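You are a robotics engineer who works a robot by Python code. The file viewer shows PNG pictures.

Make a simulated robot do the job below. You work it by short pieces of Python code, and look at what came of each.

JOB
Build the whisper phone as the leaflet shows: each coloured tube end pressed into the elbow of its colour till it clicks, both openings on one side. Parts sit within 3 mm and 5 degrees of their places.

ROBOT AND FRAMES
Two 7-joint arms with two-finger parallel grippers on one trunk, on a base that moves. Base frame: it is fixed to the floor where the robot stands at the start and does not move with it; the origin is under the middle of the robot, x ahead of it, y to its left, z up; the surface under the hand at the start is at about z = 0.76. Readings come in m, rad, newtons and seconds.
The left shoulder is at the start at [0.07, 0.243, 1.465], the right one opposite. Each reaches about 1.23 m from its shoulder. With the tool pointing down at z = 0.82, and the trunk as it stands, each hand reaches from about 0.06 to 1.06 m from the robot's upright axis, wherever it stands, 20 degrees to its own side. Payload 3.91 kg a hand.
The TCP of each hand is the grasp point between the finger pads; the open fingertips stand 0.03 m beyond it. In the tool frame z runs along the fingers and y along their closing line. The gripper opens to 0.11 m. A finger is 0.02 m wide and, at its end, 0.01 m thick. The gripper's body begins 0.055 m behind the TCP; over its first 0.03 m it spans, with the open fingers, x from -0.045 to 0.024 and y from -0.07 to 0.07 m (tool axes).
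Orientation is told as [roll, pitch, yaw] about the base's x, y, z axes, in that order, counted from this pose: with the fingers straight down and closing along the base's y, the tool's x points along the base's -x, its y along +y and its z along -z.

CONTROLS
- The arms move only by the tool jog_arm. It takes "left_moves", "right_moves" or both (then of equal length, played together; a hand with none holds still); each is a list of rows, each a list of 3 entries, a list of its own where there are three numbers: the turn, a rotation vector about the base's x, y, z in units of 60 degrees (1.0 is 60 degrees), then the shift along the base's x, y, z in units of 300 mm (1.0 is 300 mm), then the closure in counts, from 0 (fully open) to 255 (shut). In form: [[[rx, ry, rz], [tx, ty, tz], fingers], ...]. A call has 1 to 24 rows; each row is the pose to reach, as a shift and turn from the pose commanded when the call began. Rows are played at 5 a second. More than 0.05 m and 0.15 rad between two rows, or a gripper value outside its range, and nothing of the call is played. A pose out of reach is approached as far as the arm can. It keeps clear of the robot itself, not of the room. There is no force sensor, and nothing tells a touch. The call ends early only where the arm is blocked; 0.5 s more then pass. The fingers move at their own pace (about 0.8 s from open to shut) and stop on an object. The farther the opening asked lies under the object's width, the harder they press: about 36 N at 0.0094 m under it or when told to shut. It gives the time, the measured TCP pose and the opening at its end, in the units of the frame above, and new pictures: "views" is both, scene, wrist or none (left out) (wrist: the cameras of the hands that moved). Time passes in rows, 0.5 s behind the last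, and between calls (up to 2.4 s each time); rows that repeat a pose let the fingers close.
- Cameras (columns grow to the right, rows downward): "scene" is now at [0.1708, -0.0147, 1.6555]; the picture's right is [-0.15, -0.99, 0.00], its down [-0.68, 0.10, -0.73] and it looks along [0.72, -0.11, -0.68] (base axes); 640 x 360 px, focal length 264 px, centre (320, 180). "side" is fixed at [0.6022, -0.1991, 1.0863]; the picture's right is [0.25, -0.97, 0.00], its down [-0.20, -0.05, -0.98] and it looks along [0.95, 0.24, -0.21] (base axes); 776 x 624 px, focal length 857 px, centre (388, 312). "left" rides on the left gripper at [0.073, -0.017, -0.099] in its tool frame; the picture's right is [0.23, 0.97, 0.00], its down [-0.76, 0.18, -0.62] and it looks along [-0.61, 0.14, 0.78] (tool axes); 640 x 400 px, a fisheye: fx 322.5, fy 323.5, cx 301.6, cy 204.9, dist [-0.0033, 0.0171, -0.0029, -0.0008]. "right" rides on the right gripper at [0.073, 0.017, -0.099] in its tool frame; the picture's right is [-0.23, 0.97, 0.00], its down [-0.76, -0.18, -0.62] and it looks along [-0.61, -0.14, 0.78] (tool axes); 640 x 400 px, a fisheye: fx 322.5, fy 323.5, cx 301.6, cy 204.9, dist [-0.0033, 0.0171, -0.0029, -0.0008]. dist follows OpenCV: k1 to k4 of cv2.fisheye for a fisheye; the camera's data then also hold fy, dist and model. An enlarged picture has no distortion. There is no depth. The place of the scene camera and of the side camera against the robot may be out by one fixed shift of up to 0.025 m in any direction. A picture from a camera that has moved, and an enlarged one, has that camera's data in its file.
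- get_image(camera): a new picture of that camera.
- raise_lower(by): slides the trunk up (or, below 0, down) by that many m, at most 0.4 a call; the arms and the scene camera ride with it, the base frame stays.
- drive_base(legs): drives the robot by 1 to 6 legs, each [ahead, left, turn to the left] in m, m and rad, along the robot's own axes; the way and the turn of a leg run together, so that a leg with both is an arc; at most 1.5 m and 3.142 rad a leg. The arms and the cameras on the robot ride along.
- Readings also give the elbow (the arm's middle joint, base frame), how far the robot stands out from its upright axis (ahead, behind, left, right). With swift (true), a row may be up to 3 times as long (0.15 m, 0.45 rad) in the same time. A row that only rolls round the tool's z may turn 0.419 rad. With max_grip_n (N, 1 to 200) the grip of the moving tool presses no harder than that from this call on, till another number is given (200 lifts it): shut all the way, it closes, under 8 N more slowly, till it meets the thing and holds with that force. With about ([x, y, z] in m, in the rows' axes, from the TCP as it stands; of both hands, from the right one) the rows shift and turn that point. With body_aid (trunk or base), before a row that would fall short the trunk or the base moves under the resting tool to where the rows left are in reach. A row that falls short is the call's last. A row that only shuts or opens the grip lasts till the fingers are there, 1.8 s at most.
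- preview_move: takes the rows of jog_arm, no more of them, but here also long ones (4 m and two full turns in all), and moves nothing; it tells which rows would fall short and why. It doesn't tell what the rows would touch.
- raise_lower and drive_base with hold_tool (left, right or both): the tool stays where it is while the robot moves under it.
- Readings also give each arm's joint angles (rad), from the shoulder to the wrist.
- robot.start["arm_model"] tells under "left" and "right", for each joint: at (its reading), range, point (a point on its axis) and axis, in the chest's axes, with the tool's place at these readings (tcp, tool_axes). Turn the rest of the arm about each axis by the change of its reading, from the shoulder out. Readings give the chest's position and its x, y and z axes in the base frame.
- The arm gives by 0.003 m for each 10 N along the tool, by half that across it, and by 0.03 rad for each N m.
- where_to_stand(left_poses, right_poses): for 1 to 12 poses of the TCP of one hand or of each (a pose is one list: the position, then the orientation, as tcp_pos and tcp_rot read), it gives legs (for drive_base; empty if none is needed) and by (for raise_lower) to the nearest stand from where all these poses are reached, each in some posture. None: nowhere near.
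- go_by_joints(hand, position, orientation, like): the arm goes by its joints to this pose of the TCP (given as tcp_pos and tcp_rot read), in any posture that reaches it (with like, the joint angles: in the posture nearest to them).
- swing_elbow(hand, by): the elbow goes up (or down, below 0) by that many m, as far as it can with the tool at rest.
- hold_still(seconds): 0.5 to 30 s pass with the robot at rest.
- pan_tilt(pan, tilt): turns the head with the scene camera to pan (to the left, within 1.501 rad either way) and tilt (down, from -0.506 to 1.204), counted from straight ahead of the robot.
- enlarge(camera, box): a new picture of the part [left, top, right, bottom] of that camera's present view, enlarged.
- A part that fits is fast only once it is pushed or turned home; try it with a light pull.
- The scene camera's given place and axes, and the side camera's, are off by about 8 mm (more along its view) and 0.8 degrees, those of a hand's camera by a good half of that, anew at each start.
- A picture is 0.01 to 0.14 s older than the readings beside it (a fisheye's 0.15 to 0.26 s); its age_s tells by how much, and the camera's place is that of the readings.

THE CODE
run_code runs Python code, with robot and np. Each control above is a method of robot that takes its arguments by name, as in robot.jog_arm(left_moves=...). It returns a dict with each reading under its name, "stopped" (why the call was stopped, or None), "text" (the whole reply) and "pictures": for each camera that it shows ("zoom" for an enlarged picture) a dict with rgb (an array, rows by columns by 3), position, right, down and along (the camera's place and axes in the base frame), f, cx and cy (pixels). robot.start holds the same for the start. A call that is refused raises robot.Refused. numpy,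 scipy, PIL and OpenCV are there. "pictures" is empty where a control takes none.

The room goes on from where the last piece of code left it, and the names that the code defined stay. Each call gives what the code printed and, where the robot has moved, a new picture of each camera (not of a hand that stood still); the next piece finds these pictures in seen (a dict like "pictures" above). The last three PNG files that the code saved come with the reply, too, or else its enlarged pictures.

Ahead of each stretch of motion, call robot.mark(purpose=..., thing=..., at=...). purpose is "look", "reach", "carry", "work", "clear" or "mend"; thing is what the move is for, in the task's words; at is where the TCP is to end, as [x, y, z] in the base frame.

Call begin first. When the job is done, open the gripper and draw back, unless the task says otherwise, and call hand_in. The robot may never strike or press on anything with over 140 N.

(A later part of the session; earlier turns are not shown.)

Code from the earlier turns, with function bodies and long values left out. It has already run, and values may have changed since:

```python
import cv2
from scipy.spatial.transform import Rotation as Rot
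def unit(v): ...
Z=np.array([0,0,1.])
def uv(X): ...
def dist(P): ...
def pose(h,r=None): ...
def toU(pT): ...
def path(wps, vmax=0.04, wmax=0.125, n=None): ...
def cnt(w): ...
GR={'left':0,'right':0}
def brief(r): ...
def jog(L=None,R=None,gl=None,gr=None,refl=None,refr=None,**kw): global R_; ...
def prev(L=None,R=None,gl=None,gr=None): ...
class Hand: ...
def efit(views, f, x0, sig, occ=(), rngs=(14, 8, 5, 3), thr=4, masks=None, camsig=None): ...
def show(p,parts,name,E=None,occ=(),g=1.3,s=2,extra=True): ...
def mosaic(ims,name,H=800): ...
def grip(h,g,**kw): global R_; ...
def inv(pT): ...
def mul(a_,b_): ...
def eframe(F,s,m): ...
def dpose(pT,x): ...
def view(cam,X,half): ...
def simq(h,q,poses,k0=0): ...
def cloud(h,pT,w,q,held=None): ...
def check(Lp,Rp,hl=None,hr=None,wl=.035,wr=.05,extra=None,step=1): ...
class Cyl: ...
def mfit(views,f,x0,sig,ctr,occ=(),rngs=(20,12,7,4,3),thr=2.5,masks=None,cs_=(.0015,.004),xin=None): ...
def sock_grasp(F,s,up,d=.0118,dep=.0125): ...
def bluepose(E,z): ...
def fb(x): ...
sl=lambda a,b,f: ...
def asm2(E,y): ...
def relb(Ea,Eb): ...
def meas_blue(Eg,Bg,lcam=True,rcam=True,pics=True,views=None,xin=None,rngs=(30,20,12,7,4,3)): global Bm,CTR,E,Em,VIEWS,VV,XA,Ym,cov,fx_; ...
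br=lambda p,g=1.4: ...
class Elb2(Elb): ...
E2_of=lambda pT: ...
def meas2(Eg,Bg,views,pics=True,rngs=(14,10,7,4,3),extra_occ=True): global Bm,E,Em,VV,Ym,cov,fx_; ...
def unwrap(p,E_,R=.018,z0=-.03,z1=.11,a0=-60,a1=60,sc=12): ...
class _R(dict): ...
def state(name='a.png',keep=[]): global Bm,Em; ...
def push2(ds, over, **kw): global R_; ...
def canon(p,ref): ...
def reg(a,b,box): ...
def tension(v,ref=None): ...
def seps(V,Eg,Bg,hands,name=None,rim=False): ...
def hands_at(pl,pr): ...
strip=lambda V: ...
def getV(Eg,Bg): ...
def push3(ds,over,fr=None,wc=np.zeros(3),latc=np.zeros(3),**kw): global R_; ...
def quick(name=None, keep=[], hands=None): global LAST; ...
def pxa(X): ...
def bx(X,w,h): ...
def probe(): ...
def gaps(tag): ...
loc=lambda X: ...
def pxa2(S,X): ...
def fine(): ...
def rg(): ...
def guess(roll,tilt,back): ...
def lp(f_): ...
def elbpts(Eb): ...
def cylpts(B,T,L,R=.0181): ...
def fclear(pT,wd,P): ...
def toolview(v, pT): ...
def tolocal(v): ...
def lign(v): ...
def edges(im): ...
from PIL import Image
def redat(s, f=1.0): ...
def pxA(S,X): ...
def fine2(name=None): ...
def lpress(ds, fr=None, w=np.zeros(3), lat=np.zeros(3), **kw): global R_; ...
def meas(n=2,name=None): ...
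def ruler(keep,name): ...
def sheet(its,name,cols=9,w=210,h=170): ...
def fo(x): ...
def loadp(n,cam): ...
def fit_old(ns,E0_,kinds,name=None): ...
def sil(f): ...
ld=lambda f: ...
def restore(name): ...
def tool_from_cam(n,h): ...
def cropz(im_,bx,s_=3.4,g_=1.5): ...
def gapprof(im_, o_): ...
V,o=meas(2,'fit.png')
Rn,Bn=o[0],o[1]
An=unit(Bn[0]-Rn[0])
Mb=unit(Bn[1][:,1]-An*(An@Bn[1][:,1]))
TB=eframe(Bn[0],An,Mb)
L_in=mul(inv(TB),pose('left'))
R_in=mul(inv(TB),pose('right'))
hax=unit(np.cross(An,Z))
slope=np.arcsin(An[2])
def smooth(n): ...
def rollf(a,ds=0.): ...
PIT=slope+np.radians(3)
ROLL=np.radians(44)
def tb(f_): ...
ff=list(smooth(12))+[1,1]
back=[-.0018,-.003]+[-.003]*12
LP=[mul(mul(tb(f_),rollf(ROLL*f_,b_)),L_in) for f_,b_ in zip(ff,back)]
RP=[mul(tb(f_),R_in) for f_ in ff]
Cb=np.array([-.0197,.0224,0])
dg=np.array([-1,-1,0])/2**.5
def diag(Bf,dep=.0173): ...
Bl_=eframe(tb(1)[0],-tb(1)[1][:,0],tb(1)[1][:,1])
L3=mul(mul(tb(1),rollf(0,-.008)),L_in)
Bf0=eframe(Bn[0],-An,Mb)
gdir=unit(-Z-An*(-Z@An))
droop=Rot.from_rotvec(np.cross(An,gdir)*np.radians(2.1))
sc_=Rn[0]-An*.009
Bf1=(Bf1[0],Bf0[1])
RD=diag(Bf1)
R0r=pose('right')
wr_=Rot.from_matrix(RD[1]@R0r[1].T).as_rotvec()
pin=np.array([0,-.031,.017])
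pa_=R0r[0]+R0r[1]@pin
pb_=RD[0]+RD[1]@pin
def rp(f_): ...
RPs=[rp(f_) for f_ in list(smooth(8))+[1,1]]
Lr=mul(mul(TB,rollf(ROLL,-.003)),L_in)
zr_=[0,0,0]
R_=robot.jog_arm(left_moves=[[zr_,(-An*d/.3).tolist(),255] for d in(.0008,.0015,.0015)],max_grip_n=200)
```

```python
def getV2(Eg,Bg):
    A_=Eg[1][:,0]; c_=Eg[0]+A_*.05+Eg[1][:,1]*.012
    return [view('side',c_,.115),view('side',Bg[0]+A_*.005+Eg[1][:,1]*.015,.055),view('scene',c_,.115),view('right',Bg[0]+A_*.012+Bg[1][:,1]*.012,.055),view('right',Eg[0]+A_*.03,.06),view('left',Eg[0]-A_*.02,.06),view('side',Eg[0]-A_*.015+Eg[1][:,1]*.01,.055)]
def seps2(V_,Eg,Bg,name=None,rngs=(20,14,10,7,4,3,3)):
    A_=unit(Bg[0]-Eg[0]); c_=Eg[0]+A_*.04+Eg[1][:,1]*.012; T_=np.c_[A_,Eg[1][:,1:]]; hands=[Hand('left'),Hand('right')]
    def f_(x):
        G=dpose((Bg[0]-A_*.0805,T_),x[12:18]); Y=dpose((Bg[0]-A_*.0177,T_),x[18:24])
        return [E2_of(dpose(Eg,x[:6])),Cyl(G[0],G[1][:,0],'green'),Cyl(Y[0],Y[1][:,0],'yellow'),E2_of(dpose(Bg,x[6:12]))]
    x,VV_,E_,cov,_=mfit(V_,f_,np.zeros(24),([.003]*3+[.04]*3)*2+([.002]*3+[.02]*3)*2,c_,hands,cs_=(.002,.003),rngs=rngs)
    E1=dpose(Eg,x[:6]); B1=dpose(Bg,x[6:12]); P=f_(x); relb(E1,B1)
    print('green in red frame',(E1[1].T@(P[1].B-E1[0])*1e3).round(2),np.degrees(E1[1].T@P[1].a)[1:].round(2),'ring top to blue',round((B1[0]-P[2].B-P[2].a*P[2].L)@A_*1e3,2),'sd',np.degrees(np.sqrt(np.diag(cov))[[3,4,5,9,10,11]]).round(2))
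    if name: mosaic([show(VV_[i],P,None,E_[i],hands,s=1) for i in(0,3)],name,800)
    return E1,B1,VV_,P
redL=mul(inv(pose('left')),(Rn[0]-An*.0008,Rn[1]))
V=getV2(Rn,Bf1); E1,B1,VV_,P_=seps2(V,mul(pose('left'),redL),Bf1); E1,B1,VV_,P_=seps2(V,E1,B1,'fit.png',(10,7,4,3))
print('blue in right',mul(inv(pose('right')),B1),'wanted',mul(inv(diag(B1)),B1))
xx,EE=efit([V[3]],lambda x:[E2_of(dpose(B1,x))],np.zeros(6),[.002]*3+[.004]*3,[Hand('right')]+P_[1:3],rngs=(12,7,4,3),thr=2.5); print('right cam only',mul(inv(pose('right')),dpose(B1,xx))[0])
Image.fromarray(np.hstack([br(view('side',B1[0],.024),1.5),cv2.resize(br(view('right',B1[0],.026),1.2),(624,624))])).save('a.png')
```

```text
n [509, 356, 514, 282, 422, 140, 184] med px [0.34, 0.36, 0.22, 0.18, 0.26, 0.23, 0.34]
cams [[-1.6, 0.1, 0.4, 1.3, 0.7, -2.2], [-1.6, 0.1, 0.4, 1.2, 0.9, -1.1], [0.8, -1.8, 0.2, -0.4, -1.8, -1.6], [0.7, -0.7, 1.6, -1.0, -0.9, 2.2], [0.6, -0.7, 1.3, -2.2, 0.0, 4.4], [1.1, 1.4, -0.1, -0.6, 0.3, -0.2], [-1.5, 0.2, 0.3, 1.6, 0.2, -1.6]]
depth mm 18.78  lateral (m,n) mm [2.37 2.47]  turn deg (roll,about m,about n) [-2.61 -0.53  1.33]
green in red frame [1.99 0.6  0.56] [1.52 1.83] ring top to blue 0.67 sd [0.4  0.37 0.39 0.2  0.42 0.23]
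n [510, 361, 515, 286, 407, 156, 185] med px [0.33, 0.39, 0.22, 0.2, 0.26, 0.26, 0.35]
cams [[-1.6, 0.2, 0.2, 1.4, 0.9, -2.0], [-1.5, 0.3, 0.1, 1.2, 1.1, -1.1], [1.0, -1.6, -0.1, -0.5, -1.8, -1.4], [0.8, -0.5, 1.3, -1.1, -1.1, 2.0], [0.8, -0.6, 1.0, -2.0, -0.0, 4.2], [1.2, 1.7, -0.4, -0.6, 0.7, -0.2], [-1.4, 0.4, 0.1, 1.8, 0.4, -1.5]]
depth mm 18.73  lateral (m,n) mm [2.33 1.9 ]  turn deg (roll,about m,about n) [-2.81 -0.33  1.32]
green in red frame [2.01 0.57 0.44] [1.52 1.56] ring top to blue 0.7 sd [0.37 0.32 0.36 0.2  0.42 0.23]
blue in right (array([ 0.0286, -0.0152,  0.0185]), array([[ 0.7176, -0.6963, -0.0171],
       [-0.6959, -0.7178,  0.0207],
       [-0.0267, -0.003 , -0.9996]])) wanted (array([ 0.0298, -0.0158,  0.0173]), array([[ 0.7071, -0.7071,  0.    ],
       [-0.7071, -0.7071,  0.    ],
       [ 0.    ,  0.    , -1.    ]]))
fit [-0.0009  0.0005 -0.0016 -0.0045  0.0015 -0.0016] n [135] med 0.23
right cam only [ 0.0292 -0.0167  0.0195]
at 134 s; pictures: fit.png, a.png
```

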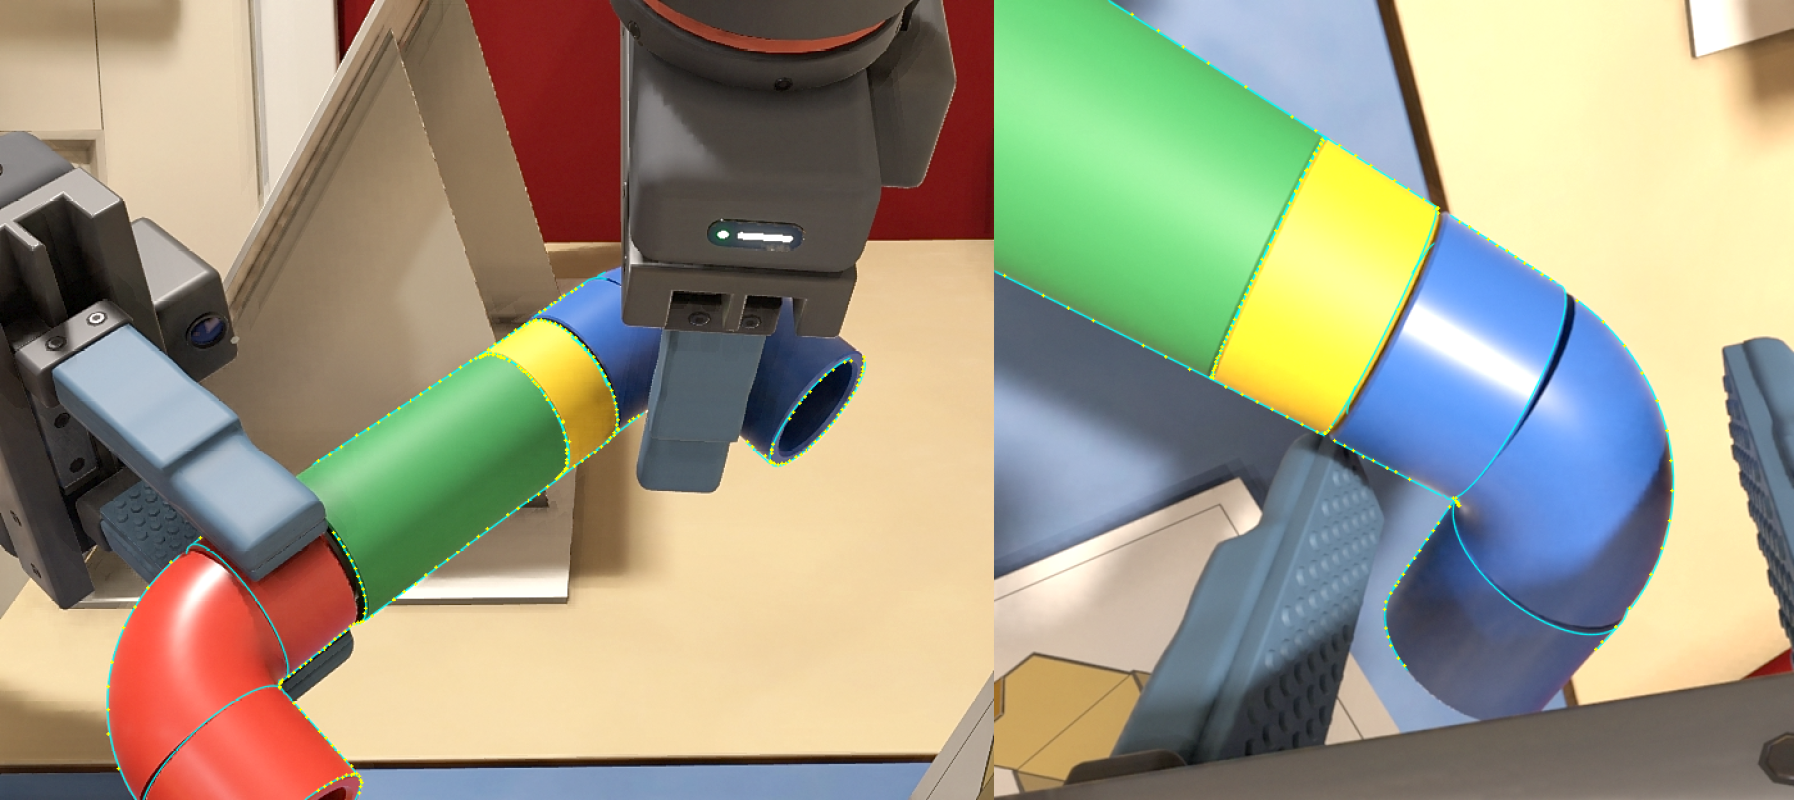

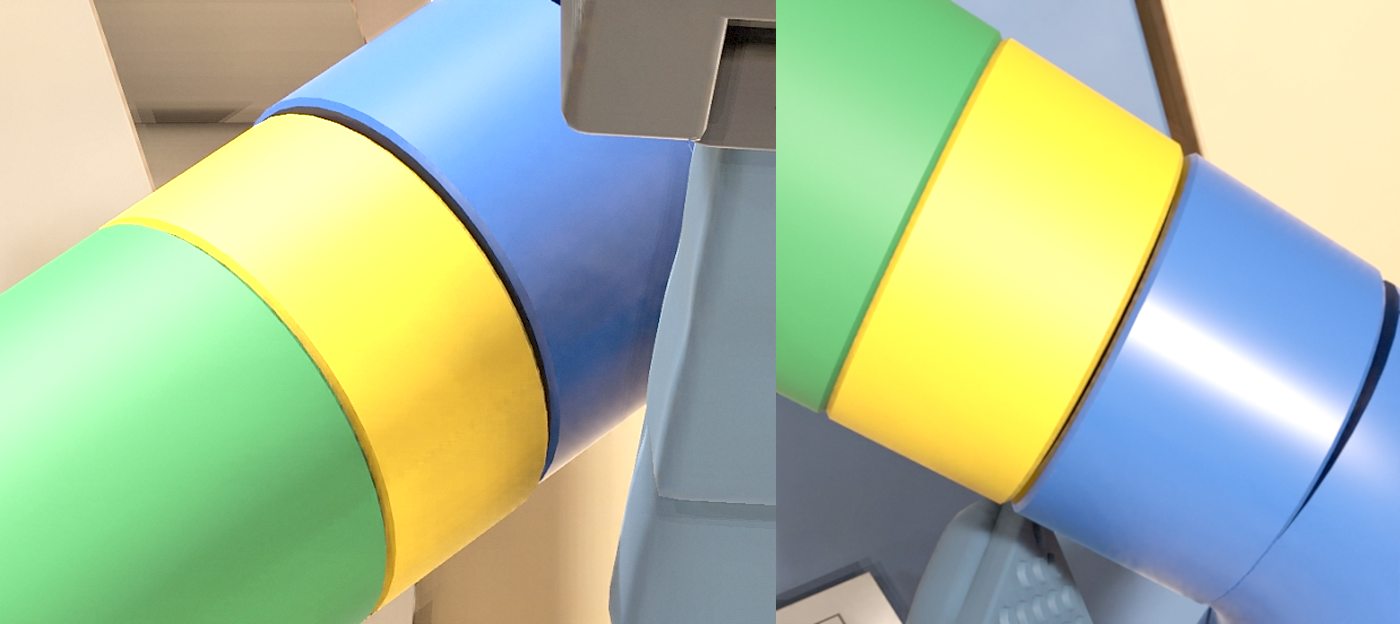

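```python
p_,T_=pose('right'); d_=T_@np.array([-.0008,0,.0008])
R_=robot.jog_arm(right_moves=[[zr_,(d_/.3).tolist(),cnt(.054)],[zr_,(d_/.3).tolist(),255],[zr_,(d_/.3).tolist(),255]],max_grip_n=200); GR['right']=255; brief(R_)
V=getV2(E1,B1); E1,B1,VV_,P_=seps2(V,E1,B1,'fit.png',(14,10,7,4,3))
blueR=mul(inv(pose('right')),B1); redL=mul(inv(pose('left')),E1); print('blue in right',blueR); print('red in left',redL)
```

```text
t 135.4 stopped None
left uvz [ 0.9194 -0.2546  0.8972] rot [-1.263, -0.341, -0.584] w 0.0341 q [0.257, 0.22, -1.236, 1.78, 0.824, -0.421, 0.681] elb [1.2765 0.3285 0.9459]
right uvz [ 0.9707 -0.3637  0.9403] rot [0.614, 0.088, -1.252] w 0.0415 q [1.047, 1.37, -1.819, 2.117, 1.159, -0.394, 1.504] elb [ 0.4507 -0.3811  1.3812]
n [505, 382, 466, 259, 398, 136, 180] med px [0.36, 0.39, 0.24, 0.2, 0.17, 0.29, 0.32]
cams [[-1.2, 0.2, 0.2, 1.0, 0.4, -0.6], [-1.1, 0.2, 0.2, 0.4, 0.6, 0.3], [0.9, -1.4, 0.6, -0.8, -0.3, 2.1], [1.2, 0.6, -0.8, -0.4, -0.8, -1.2], [1.2, 0.7, -0.9, -0.8, -1.2, -0.6], [1.0, 1.1, 0.0, -0.6, 1.2, 0.1], [-1.4, 0.1, 0.4, 1.5, 0.1, -1.1]]
depth mm 18.01  lateral (m,n) mm [1.58 3.35]  turn deg (roll,about m,about n) [-2.1  -1.22  0.85]
green in red frame [2.06 0.53 0.67] [1.08 2.33] ring top to blue 1.29 sd [0.39 0.35 0.37 0.19 0.41 0.22]
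blue in right (array([ 0.0297, -0.0149,  0.0197]), array([[ 0.7109, -0.7026, -0.0297],
       [-0.7023, -0.7115,  0.0213],
       [-0.0361,  0.0057, -0.9993]]))
red in left (array([-0.0087,  0.0009,  0.019 ]), array([[-1.    , -0.0088,  0.004 ],
       [ 0.0016,  0.252 ,  0.9677],
       [-0.0095,  0.9677, -0.252 ]]))
at 135 s; pictures: scene, right, side, fit.png
```

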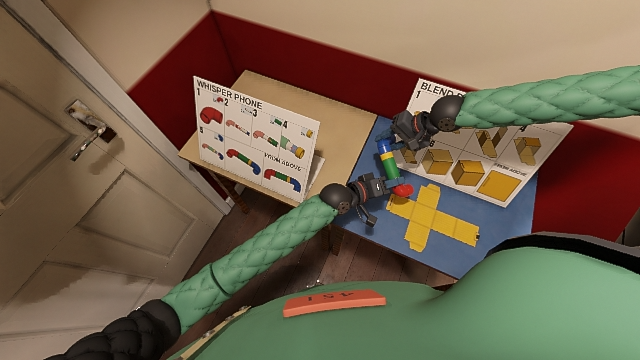

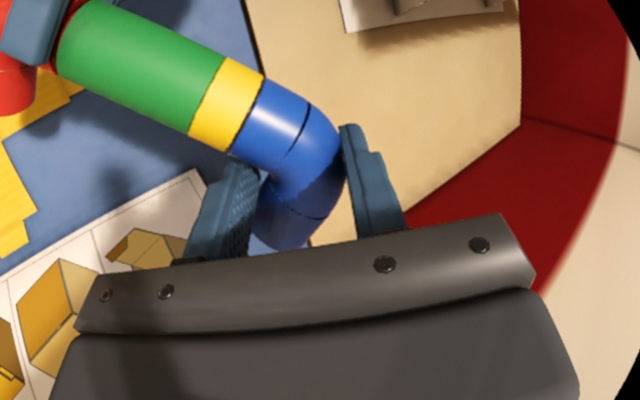

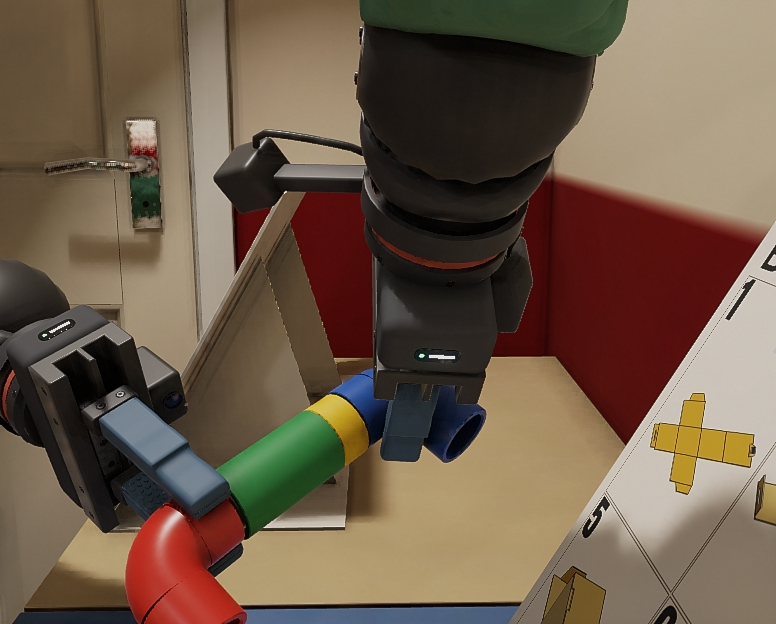

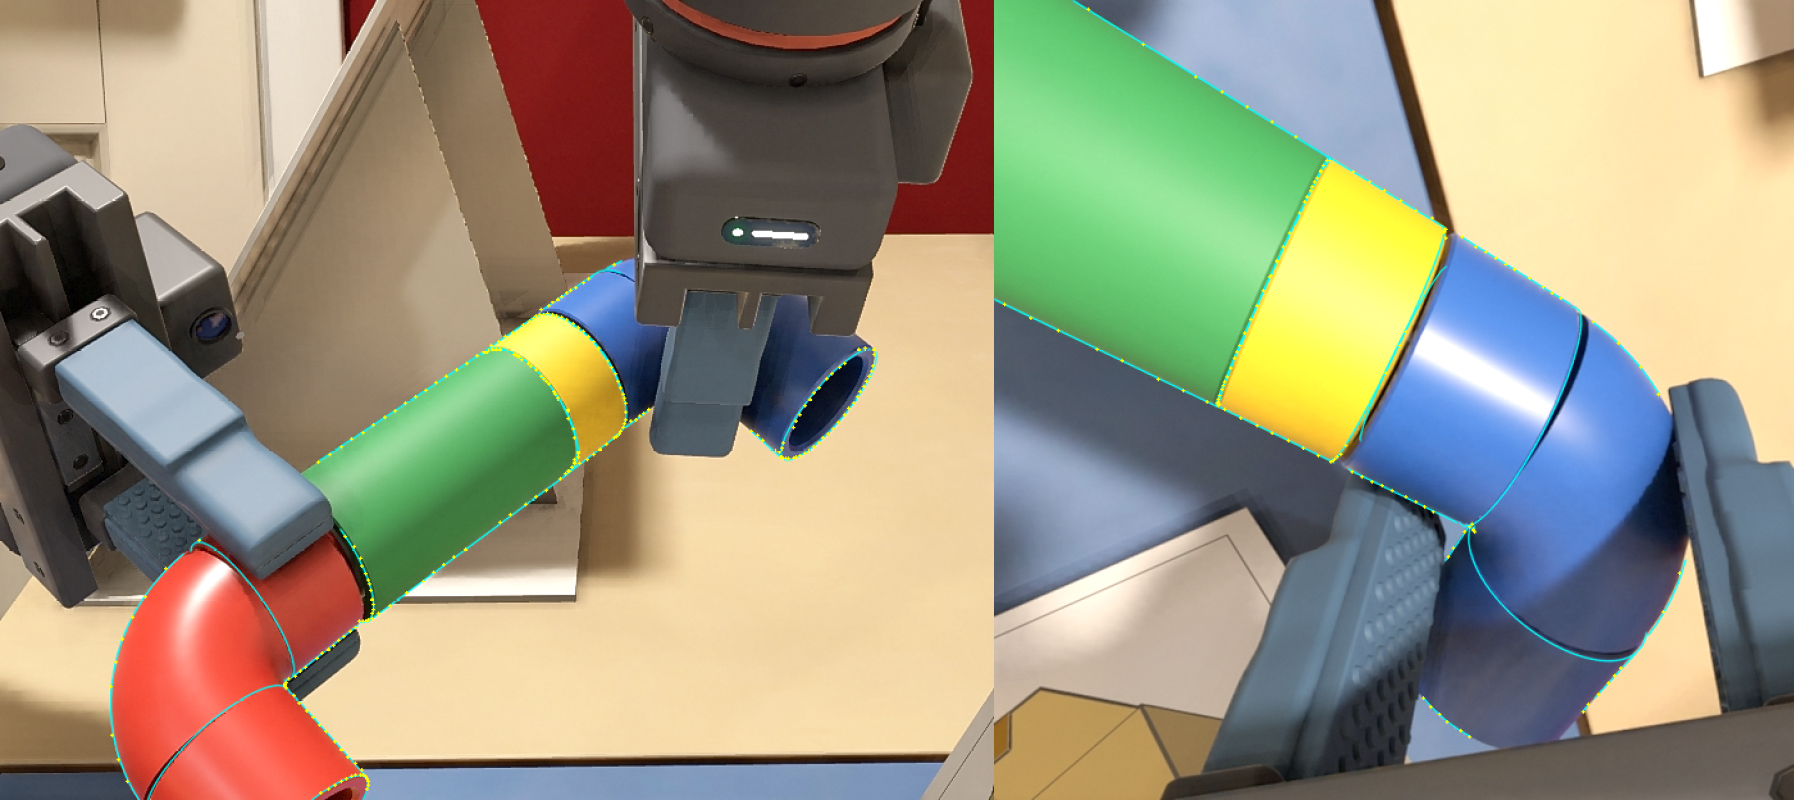

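```python
An=unit(B1[0]-(E1[0]-E1[1][:,0]*.009)); Mb=unit(B1[1][:,1]-An*(An@B1[1][:,1])); TB=eframe(B1[0],An,Mb); R_in=mul(inv(TB),pose('right'))
slope=np.arcsin(An[2]); hax=unit(np.cross(An,Z)); phiB=np.arcsin(-Mb[2]/np.cos(slope)); print(np.degrees([slope,phiB]))
E_in=mul(inv(TB),E1); print('red in tube frame',E_in[0]*1e3,np.degrees(Rot.from_matrix(E_in[1]).as_rotvec()))
def near_pair(Lp,Rp,wl,wr):
    ql=simq('left',R_['left_joint angles'],path([toU(pose('left')),toU(Lp)],n=8))[-1]; qr=simq('right',R_['right_joint angles'],path([toU(pose('right')),toU(Rp)],n=8))[-1]
    a=cloud('left',toU(Lp),wl,ql); b=cloud('right',toU(Rp),wr,qr); D=np.linalg.norm(a[0][:,None]-b[0][None],axis=2)-a[1][:,None]-b[1][None]; i,j=np.unravel_index(D.argmin(),D.shape)
    Lu,Ru=toU(Lp),toU(Rp); return round(D.min()*1e3),(Lu[1].T@(a[0][i]-Lu[0])*1e3).round(),a[1][i],(Ru[1].T@(b[0][j]-Ru[0])*1e3).round(),b[1][j],'room',round(1e3*(dist(a[0])-a[1]).min()),round(1e3*(dist(b[0])-b[1]).min()),'q6',ql[5].round(2)
def frames(pit,rb,rr,ds=-.0835):
    Tn=(TB[0],Rot.from_rotvec(-hax*pit).as_matrix()@TB[1]); return mul(mul(Tn,rollf(rr,ds)),inv(redL)),mul(mul(Tn,rollf(rb)),R_in)
for phr,phb in((72,29),(72,40),(72,50),(65,29),(65,40),(72,72)):
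    Lp_,Rp_=frames(slope+np.radians(3),np.radians(phb)-phiB,np.radians(phr)-phiB); print(phr,phb,near_pair(Lp_,Rp_,.05,.042))
```

```text
[17.3286 29.8512]
red in tube frame [-83.1361  -0.142   -0.3323] [ 2.0963  2.0992 -0.9426]
72 29 (16, array([ -45.,  -57., -105.]), np.float64(0.0), array([  80.,   17., -108.]), np.float64(0.022), 'room', 134, 70, 'q6', np.float64(-1.43))
72 40 (31, array([-45., -57., -80.]), np.float64(0.0), array([  80.,   17., -108.]), np.float64(0.022), 'room', 134, 57, 'q6', np.float64(-1.43))
72 50 (44, array([-45., -57., -55.]), np.float64(0.0), array([  80.,   17., -108.]), np.float64(0.022), 'room', 134, 30, 'q6', np.float64(-1.43))
65 29 (25, array([-45., -57., -80.]), np.float64(0.0), array([  80.,   17., -108.]), np.float64(0.022), 'room', 131, 70, 'q6', np.float64(-1.3))
65 40 (40, array([-45., -57., -55.]), np.float64(0.0), array([  80.,   17., -108.]), np.float64(0.022), 'room', 131, 57, 'q6', np.float64(-1.3))
72 72 (74, array([ -0., -31.,  22.]), np.float64(0.011), array([ 24., -57., -55.]), np.float64(0.0), 'room', 134, -24, 'q6', np.float64(-1.43))
at 135 s; pictures: none, as the robot has not moved
```

```python
PIT=slope+np.radians(3); RB=np.radians(38)-phiB; RR=np.radians(70)-phiB
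wE=Rot.from_matrix(E_in[1]).as_rotvec(); ff=list(smooth(11))+[1,1]; LP=[];RP=[]
for f_ in ff:
    g_=min(1,f_*3); Tn=(TB[0],Rot.from_rotvec(-hax*PIT*f_).as_matrix()@TB[1])
    Ein=((1-g_)*E_in[0]+g_*np.array([-.0838,0,0]),Rot.from_rotvec(wE*[1-f_,1-g_,1-g_]).as_matrix())
    LP.append(mul(mul(mul(Tn,rollf(RR*f_)),Ein),inv(redL))); RP.append(mul(mul(Tn,rollf(RB*f_)),R_in))
check([toU(x) for x in LP],[toU(x) for x in RP],wl=.035,wr=.042,step=4)
robot.mark(purpose='mend',thing='whisper phone levelled, red mouth down, for a new grip on the red elbow',at=LP[-1][0].tolist())
jog(L=LP,R=RP)
Eg=mul(pose('left'),redL); Bg=mul(pose('right'),blueR); V=getV2(Eg,Bg); E2,B2,VV_,P_=seps2(V,Eg,Bg,'fit.png')
print('red in left',mul(inv(pose('left')),E2)); print('blue in right',mul(inv(pose('right')),B2)); print('axis',uv(unit(B2[0]-E2[0])),'red mouth',uv(E2[1][:,1]))
```

```text
0 [ 0.919 -0.254  0.899] [ 0.971 -0.364  0.94 ] LR 69 Lroom 98 Rroom 77 sw 25 112 mg 0.60 0.43 q6L -0.47 
4 [ 0.915 -0.254  0.916] [ 0.972 -0.367  0.935] LR 52 Lroom 114 Rroom 69 sw 16 112 mg 0.51 0.48 q6L -0.89 
8 [ 0.913 -0.257  0.935] [ 0.973 -0.369  0.929] LR 37 Lroom 132 Rroom 62 sw 15 111 mg 0.42 0.55 q6L -1.29 
12 [ 0.913 -0.259  0.939] [ 0.974 -0.369  0.927] LR 31 Lroom 137 Rroom 60 sw 16 111 mg 0.39 0.57 q6L -1.40 
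left err mm [ 0.8597 -1.0122  0.1062] deg [ 0.16 -0.11 -0.21]
right err mm [ 1.3118  1.3533 -0.6324] deg [-0.18  0.3   0.47]
t 138.1 stopped None
left uvz [ 0.9134 -0.2597  0.9394] rot [-0.601, 0.06, -0.579] w 0.0341 q [0.253, 0.005, -1.101, 1.854, 0.508, -1.405, 1.237] elb [1.1962 0.2478 0.9469]
right uvz [ 0.9748 -0.3679  0.9267] rot [0.488, 0.449, -1.261] w 0.0414 q [1.066, 1.297, -1.794, 1.967, 1.876, -0.634, 1.065] elb [ 0.4823 -0.401   1.3733]
n [565, 368, 113, 259, 319, 110, 309] med px [0.31, 0.4, 0.14, 0.32, 0.29, 0.18, 0.32]
cams [[-1.4, 0.7, 0.2, -0.3, -0.1, 1.1], [-1.1, 0.8, 0.1, -0.1, -0.3, 1.2], [0.6, -1.3, 0.5, 0.1, -0.1, 0.1], [1.2, -0.2, -0.7, -0.3, -0.1, -1.2], [1.1, -0.2, -0.5, 0.6, 0.9, -0.9], [2.2, 0.5, 1.1, 0.8, -0.2, 0.0], [-1.7, 0.5, 0.3, -0.4, 0.5, 0.2]]
depth mm 17.60  lateral (m,n) mm [1.   1.76]  turn deg (roll,about m,about n) [-34.4   -0.95  -0.34]
green in red frame [2.84 0.79 0.44] [0.52 1.17] ring top to blue 0.89 sd [0.34 0.23 0.48 0.25 0.42 0.37]
red in left (array([-0.0078,  0.0006,  0.019 ]), array([[-0.9998, -0.0182, -0.0012],
       [-0.0059,  0.2609,  0.9653],
       [-0.0172,  0.9652, -0.261 ]]))
blue in right (array([ 0.029 , -0.0151,  0.019 ]), array([[ 0.7068, -0.707 , -0.0225],
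       [-0.7057, -0.707 ,  0.0465],
       [-0.0487, -0.017 , -0.9987]]))
axis [ 0.6912 -0.7202 -0.0607] red mouth [-0.2693 -0.1956 -0.943 ]
at 138 s; pictures: scene, right, left, side, fit.png
```

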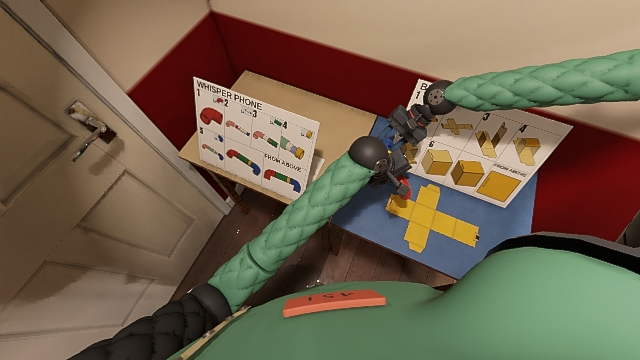

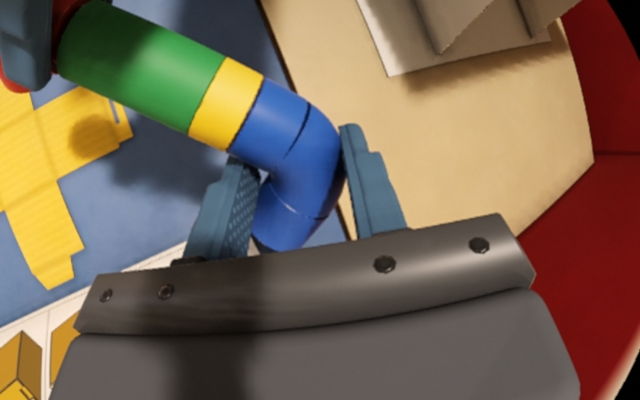

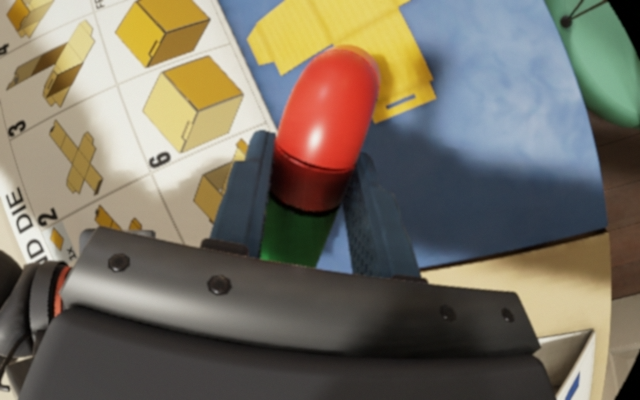

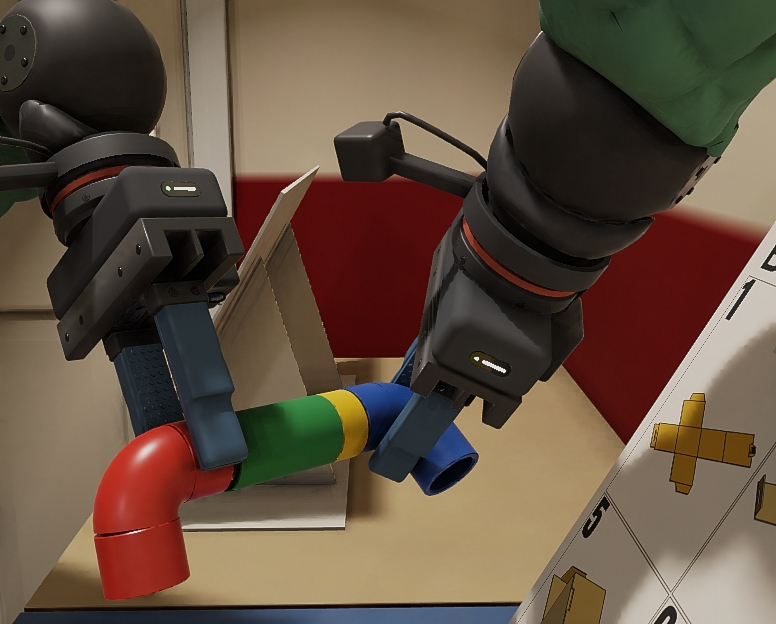

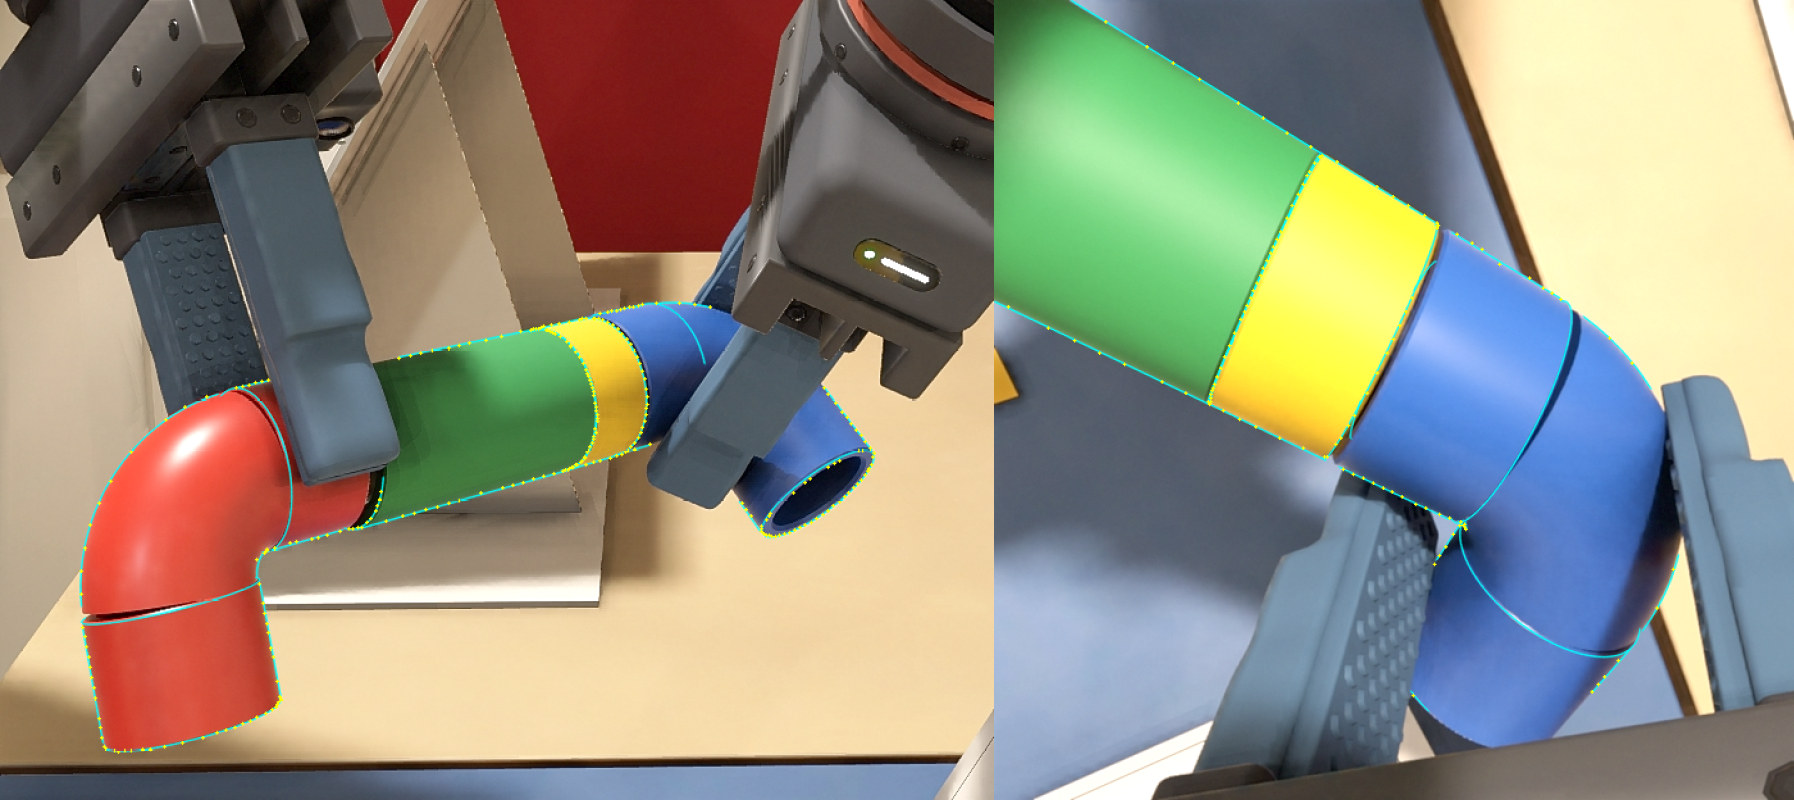

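```python
A2=unit(B2[0]-(E2[0]-E2[1][:,0]*.009)); wfix=np.cross(E2[1][:,0],A2); print(np.degrees(E2[1].T@wfix))
p_,T_=pose('left'); c_=E2[0]-E2[1][:,0]*.009; d_=-A2*.008+Rot.from_rotvec(wfix).apply(p_-c_)-(p_-c_)
robot.mark(purpose='mend',thing='red elbow (new grip, clear of the green sleeve)',at=(p_+d_).tolist())
g_=cnt(.046)
R_=robot.jog_arm(left_moves=[[zr_,zr_,g_]]+[[(wfix*f_/(np.pi/3)).tolist(),(d_*f_/.3).tolist(),g_] for f_ in(.5,1,1)]); GR['left']=g_; brief(R_)
V=getV2(E2,B2); E3,B3,VV_,P_=seps2(V,E2,B2,'fit.png',(30,20,14,10,7,4,3))
print('red in left',mul(inv(pose('left')),E3)); print('blue in right',mul(inv(pose('right')),B3)); print('axis',uv(unit(B3[0]-E3[0])),'red mouth',uv(E3[1][:,1]))
```

```text
[ 0.     -1.091   0.6188]
t 139.4 stopped None
left uvz [ 0.9066 -0.2522  0.9407] rot [-0.602, 0.076, -0.561] w 0.0458 q [0.237, 0.003, -1.101, 1.866, 0.496, -1.407, 1.257] elb [1.1858 0.2552 0.9433]
right uvz [ 0.9744 -0.3683  0.9264] rot [0.492, 0.445, -1.26] w 0.0414 q [1.065, 1.299, -1.794, 1.967, 1.873, -0.628, 1.063] elb [ 0.4826 -0.4014  1.3729]
n [565, 389, 93, 283, 346, 147, 311] med px [0.3, 0.36, 0.36, 0.36, 0.34, 0.27, 0.36]
cams [[-1.4, 0.5, 0.4, 0.4, 0.2, 0.9], [-1.1, 0.6, 0.3, -0.2, -0.1, 0.9], [0.8, -1.1, 0.8, 0.3, -0.2, -0.1], [1.2, 0.1, -0.4, -0.5, -0.4, -1.1], [1.1, 0.1, -0.4, -0.0, 0.4, -0.9], [2.2, -0.2, 1.9, 0.3, 0.5, 0.2], [-1.8, 0.2, 0.6, 0.5, 0.8, 0.1]]
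depth mm 17.78  lateral (m,n) mm [4.04 2.71]  turn deg (roll,about m,about n) [-35.05  -2.52   1.58]
green in red frame [2.89 0.98 0.59] [2.61 1.84] ring top to blue 0.73 sd [0.29 0.21 0.33 0.21 0.38 0.34]
red in left (array([-0.0179,  0.0007,  0.0205]), array([[-0.9967, -0.072 , -0.0375],
       [-0.0554,  0.2661,  0.9623],
       [-0.0593,  0.9612, -0.2692]]))
blue in right (array([ 0.0294, -0.015 ,  0.0188]), array([[ 0.705 , -0.7089, -0.02  ],
       [-0.7073, -0.7049,  0.0532],
       [-0.0518, -0.0233, -0.9984]]))
axis [ 0.6915 -0.7205 -0.0519] red mouth [-0.235  -0.2245 -0.9457]
at 139 s; pictures: scene, left, side, fit.png
```

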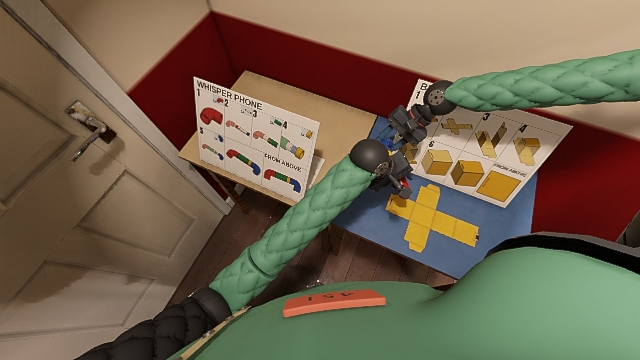

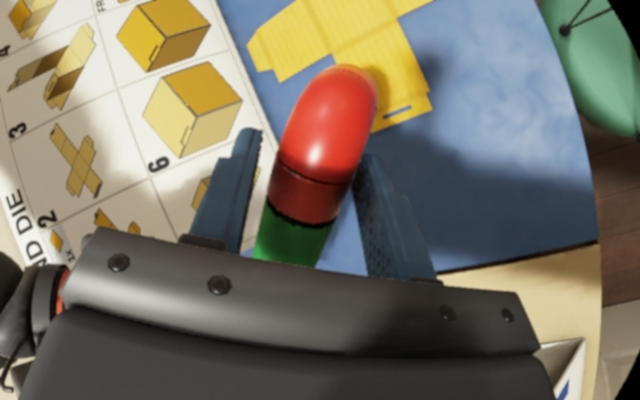

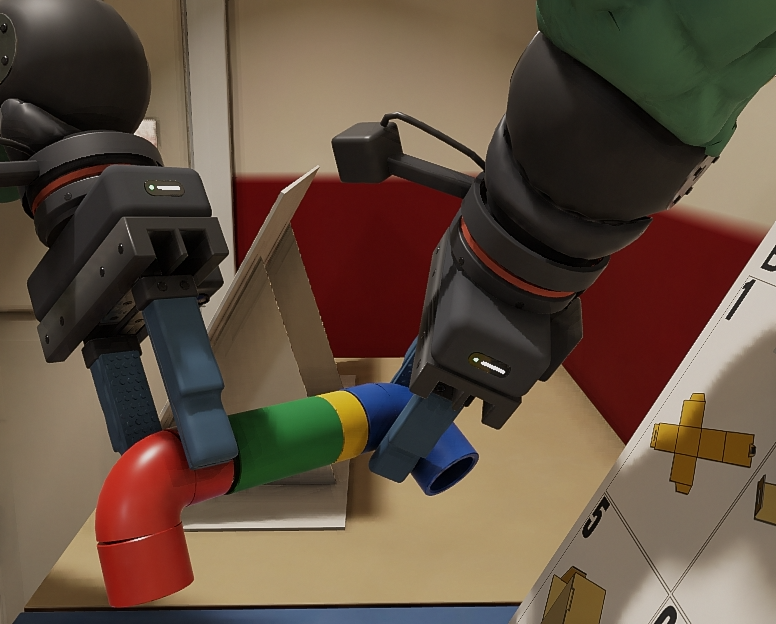

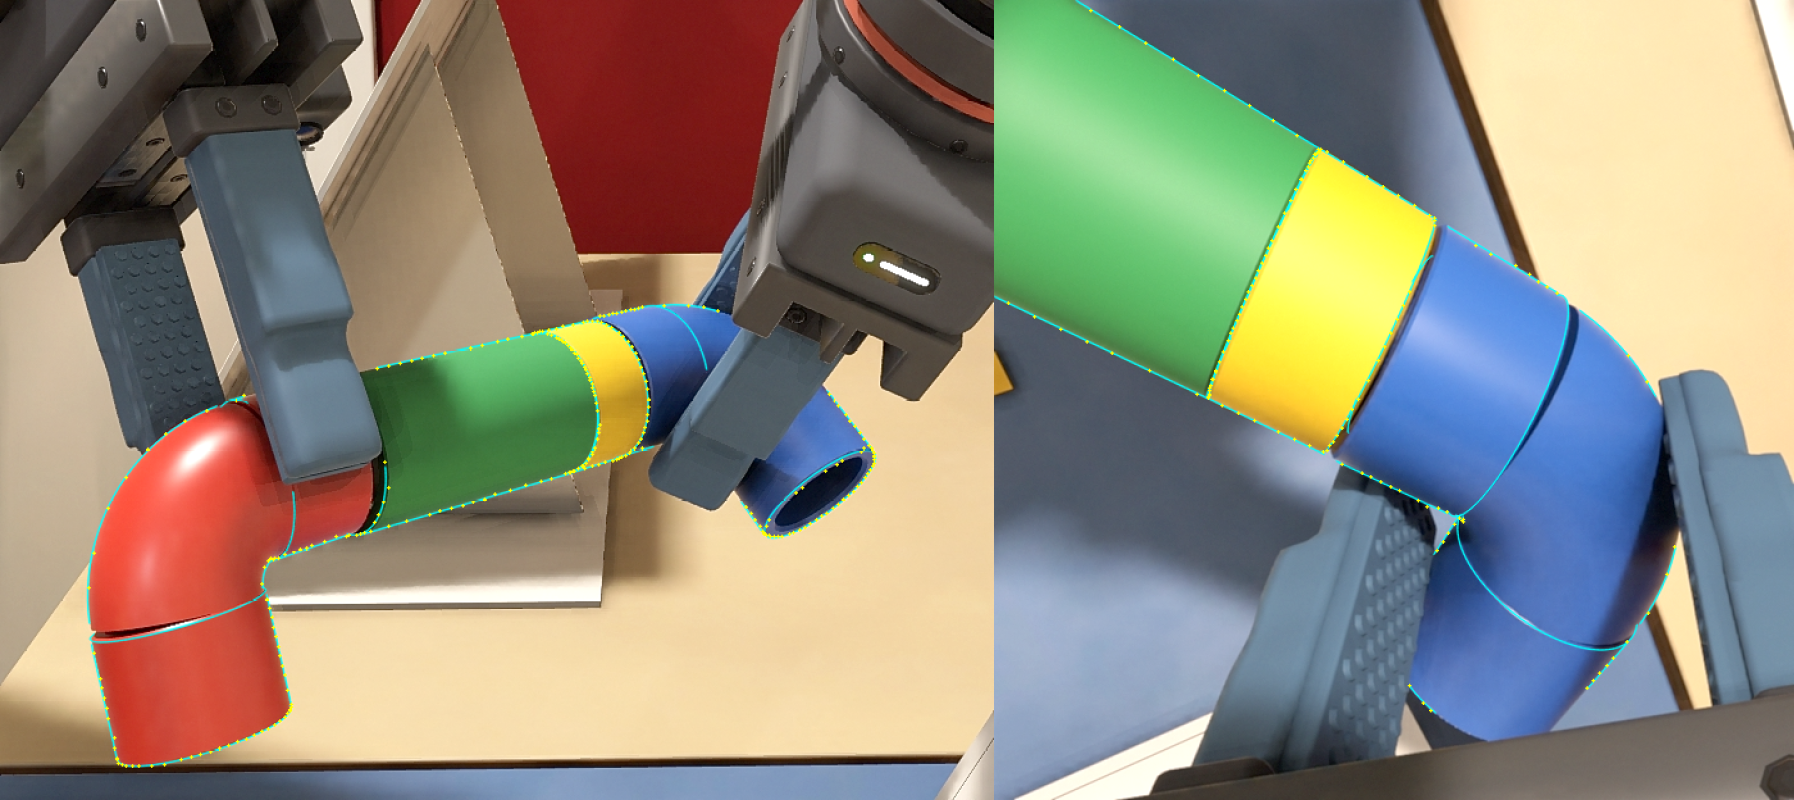

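```python
p_,T_=pose('left'); d_=T_@np.array([-.0012,0,.001])
R_=robot.jog_arm(left_moves=[[zr_,(d_/.3).tolist(),cnt(.042)],[zr_,(d_/.3).tolist(),255],[zr_,(d_/.3).tolist(),255]]); GR['left']=255; brief(R_)
V=getV2(E3,B3); E4,B4,VV_,P_=seps2(V,E3,B3,'fit.png',(20,14,10,7,4,3)); E4,B4,VV_,P_=seps2(V,E4,B4,None,(7,4,3))
redL=mul(inv(pose('left')),E4); print('red in left',redL); print('blue in right',mul(inv(pose('right')),B4))
```

```text
t 140.5 stopped None
left uvz [ 0.9076 -0.2535  0.9399] rot [-0.6, 0.078, -0.561] w 0.0343 q [0.239, 0.002, -1.1, 1.859, 0.501, -1.41, 1.257] elb [1.1887 0.2526 0.9426]
right uvz [ 0.9751 -0.3684  0.9264] rot [0.492, 0.446, -1.258] w 0.0414 q [1.065, 1.299, -1.794, 1.967, 1.874, -0.63, 1.061] elb [ 0.4826 -0.4014  1.3729]
n [597, 379, 94, 276, 333, 149, 292] med px [0.34, 0.37, 0.28, 0.37, 0.25, 0.4, 0.34]
cams [[-1.6, 0.6, 0.4, -0.3, 0.3, 1.8], [-1.2, 0.7, 0.2, -0.2, -0.2, 1.2], [1.0, -0.9, 0.3, 0.0, 0.0, 0.0], [0.7, -0.2, -0.4, -0.5, -0.6, -1.2], [0.6, -0.1, -0.3, 0.5, 0.4, -1.4], [1.9, 0.1, 0.7, 1.2, -0.1, -1.2], [-1.9, 0.4, 0.5, -0.4, 0.6, 0.3]]
depth mm 19.07  lateral (m,n) mm [ 2.51 -2.75]  turn deg (roll,about m,about n) [-33.94   1.28   1.62]
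green in red frame [1.6  0.98 0.01] [ 1.49 -1.64] ring top to blue 0.73 sd [0.3  0.23 0.38 0.21 0.39 0.33]
n [589, 425, 92, 230, 333, 148, 285] med px [0.27, 0.35, 0.29, 0.37, 0.31, 0.25, 0.31]
cams [[-1.9, 0.4, 0.8, 0.3, 0.5, 1.0], [-1.5, 0.5, 0.6, 0.7, -0.2, 1.1], [0.9, -0.9, 0.4, -0.0, 0.1, 0.0], [1.1, -0.1, -0.3, -0.7, -0.0, -1.3], [1.0, -0.1, -0.1, 0.1, 0.2, -1.0], [1.4, -0.4, -1.1, -0.3, -0.9, 0.7], [-2.0, 0.3, 0.8, 0.2, 0.6, -0.5]]
depth mm 18.81  lateral (m,n) mm [ 2.07 -3.51]  turn deg (roll,about m,about n) [-35.     1.35   2.03]
green in red frame [ 1.92  0.8  -0.07] [ 1.43 -2.19] ring top to blue 0.5 sd [0.27 0.22 0.33 0.18 0.34 0.31]
red in left (array([-0.0178,  0.0007,  0.0195]), array([[-0.9981, -0.0527,  0.0323],
       [ 0.0183,  0.2458,  0.9691],
       [-0.059 ,  0.9679, -0.2444]]))
blue in right (array([ 0.0295, -0.015 ,  0.0184]), array([[ 0.7085, -0.7056, -0.0111],
       [-0.7032, -0.7073,  0.0727],
       [-0.0591, -0.0437, -0.9973]]))
at 141 s; pictures: scene, left, side, fit.png
```

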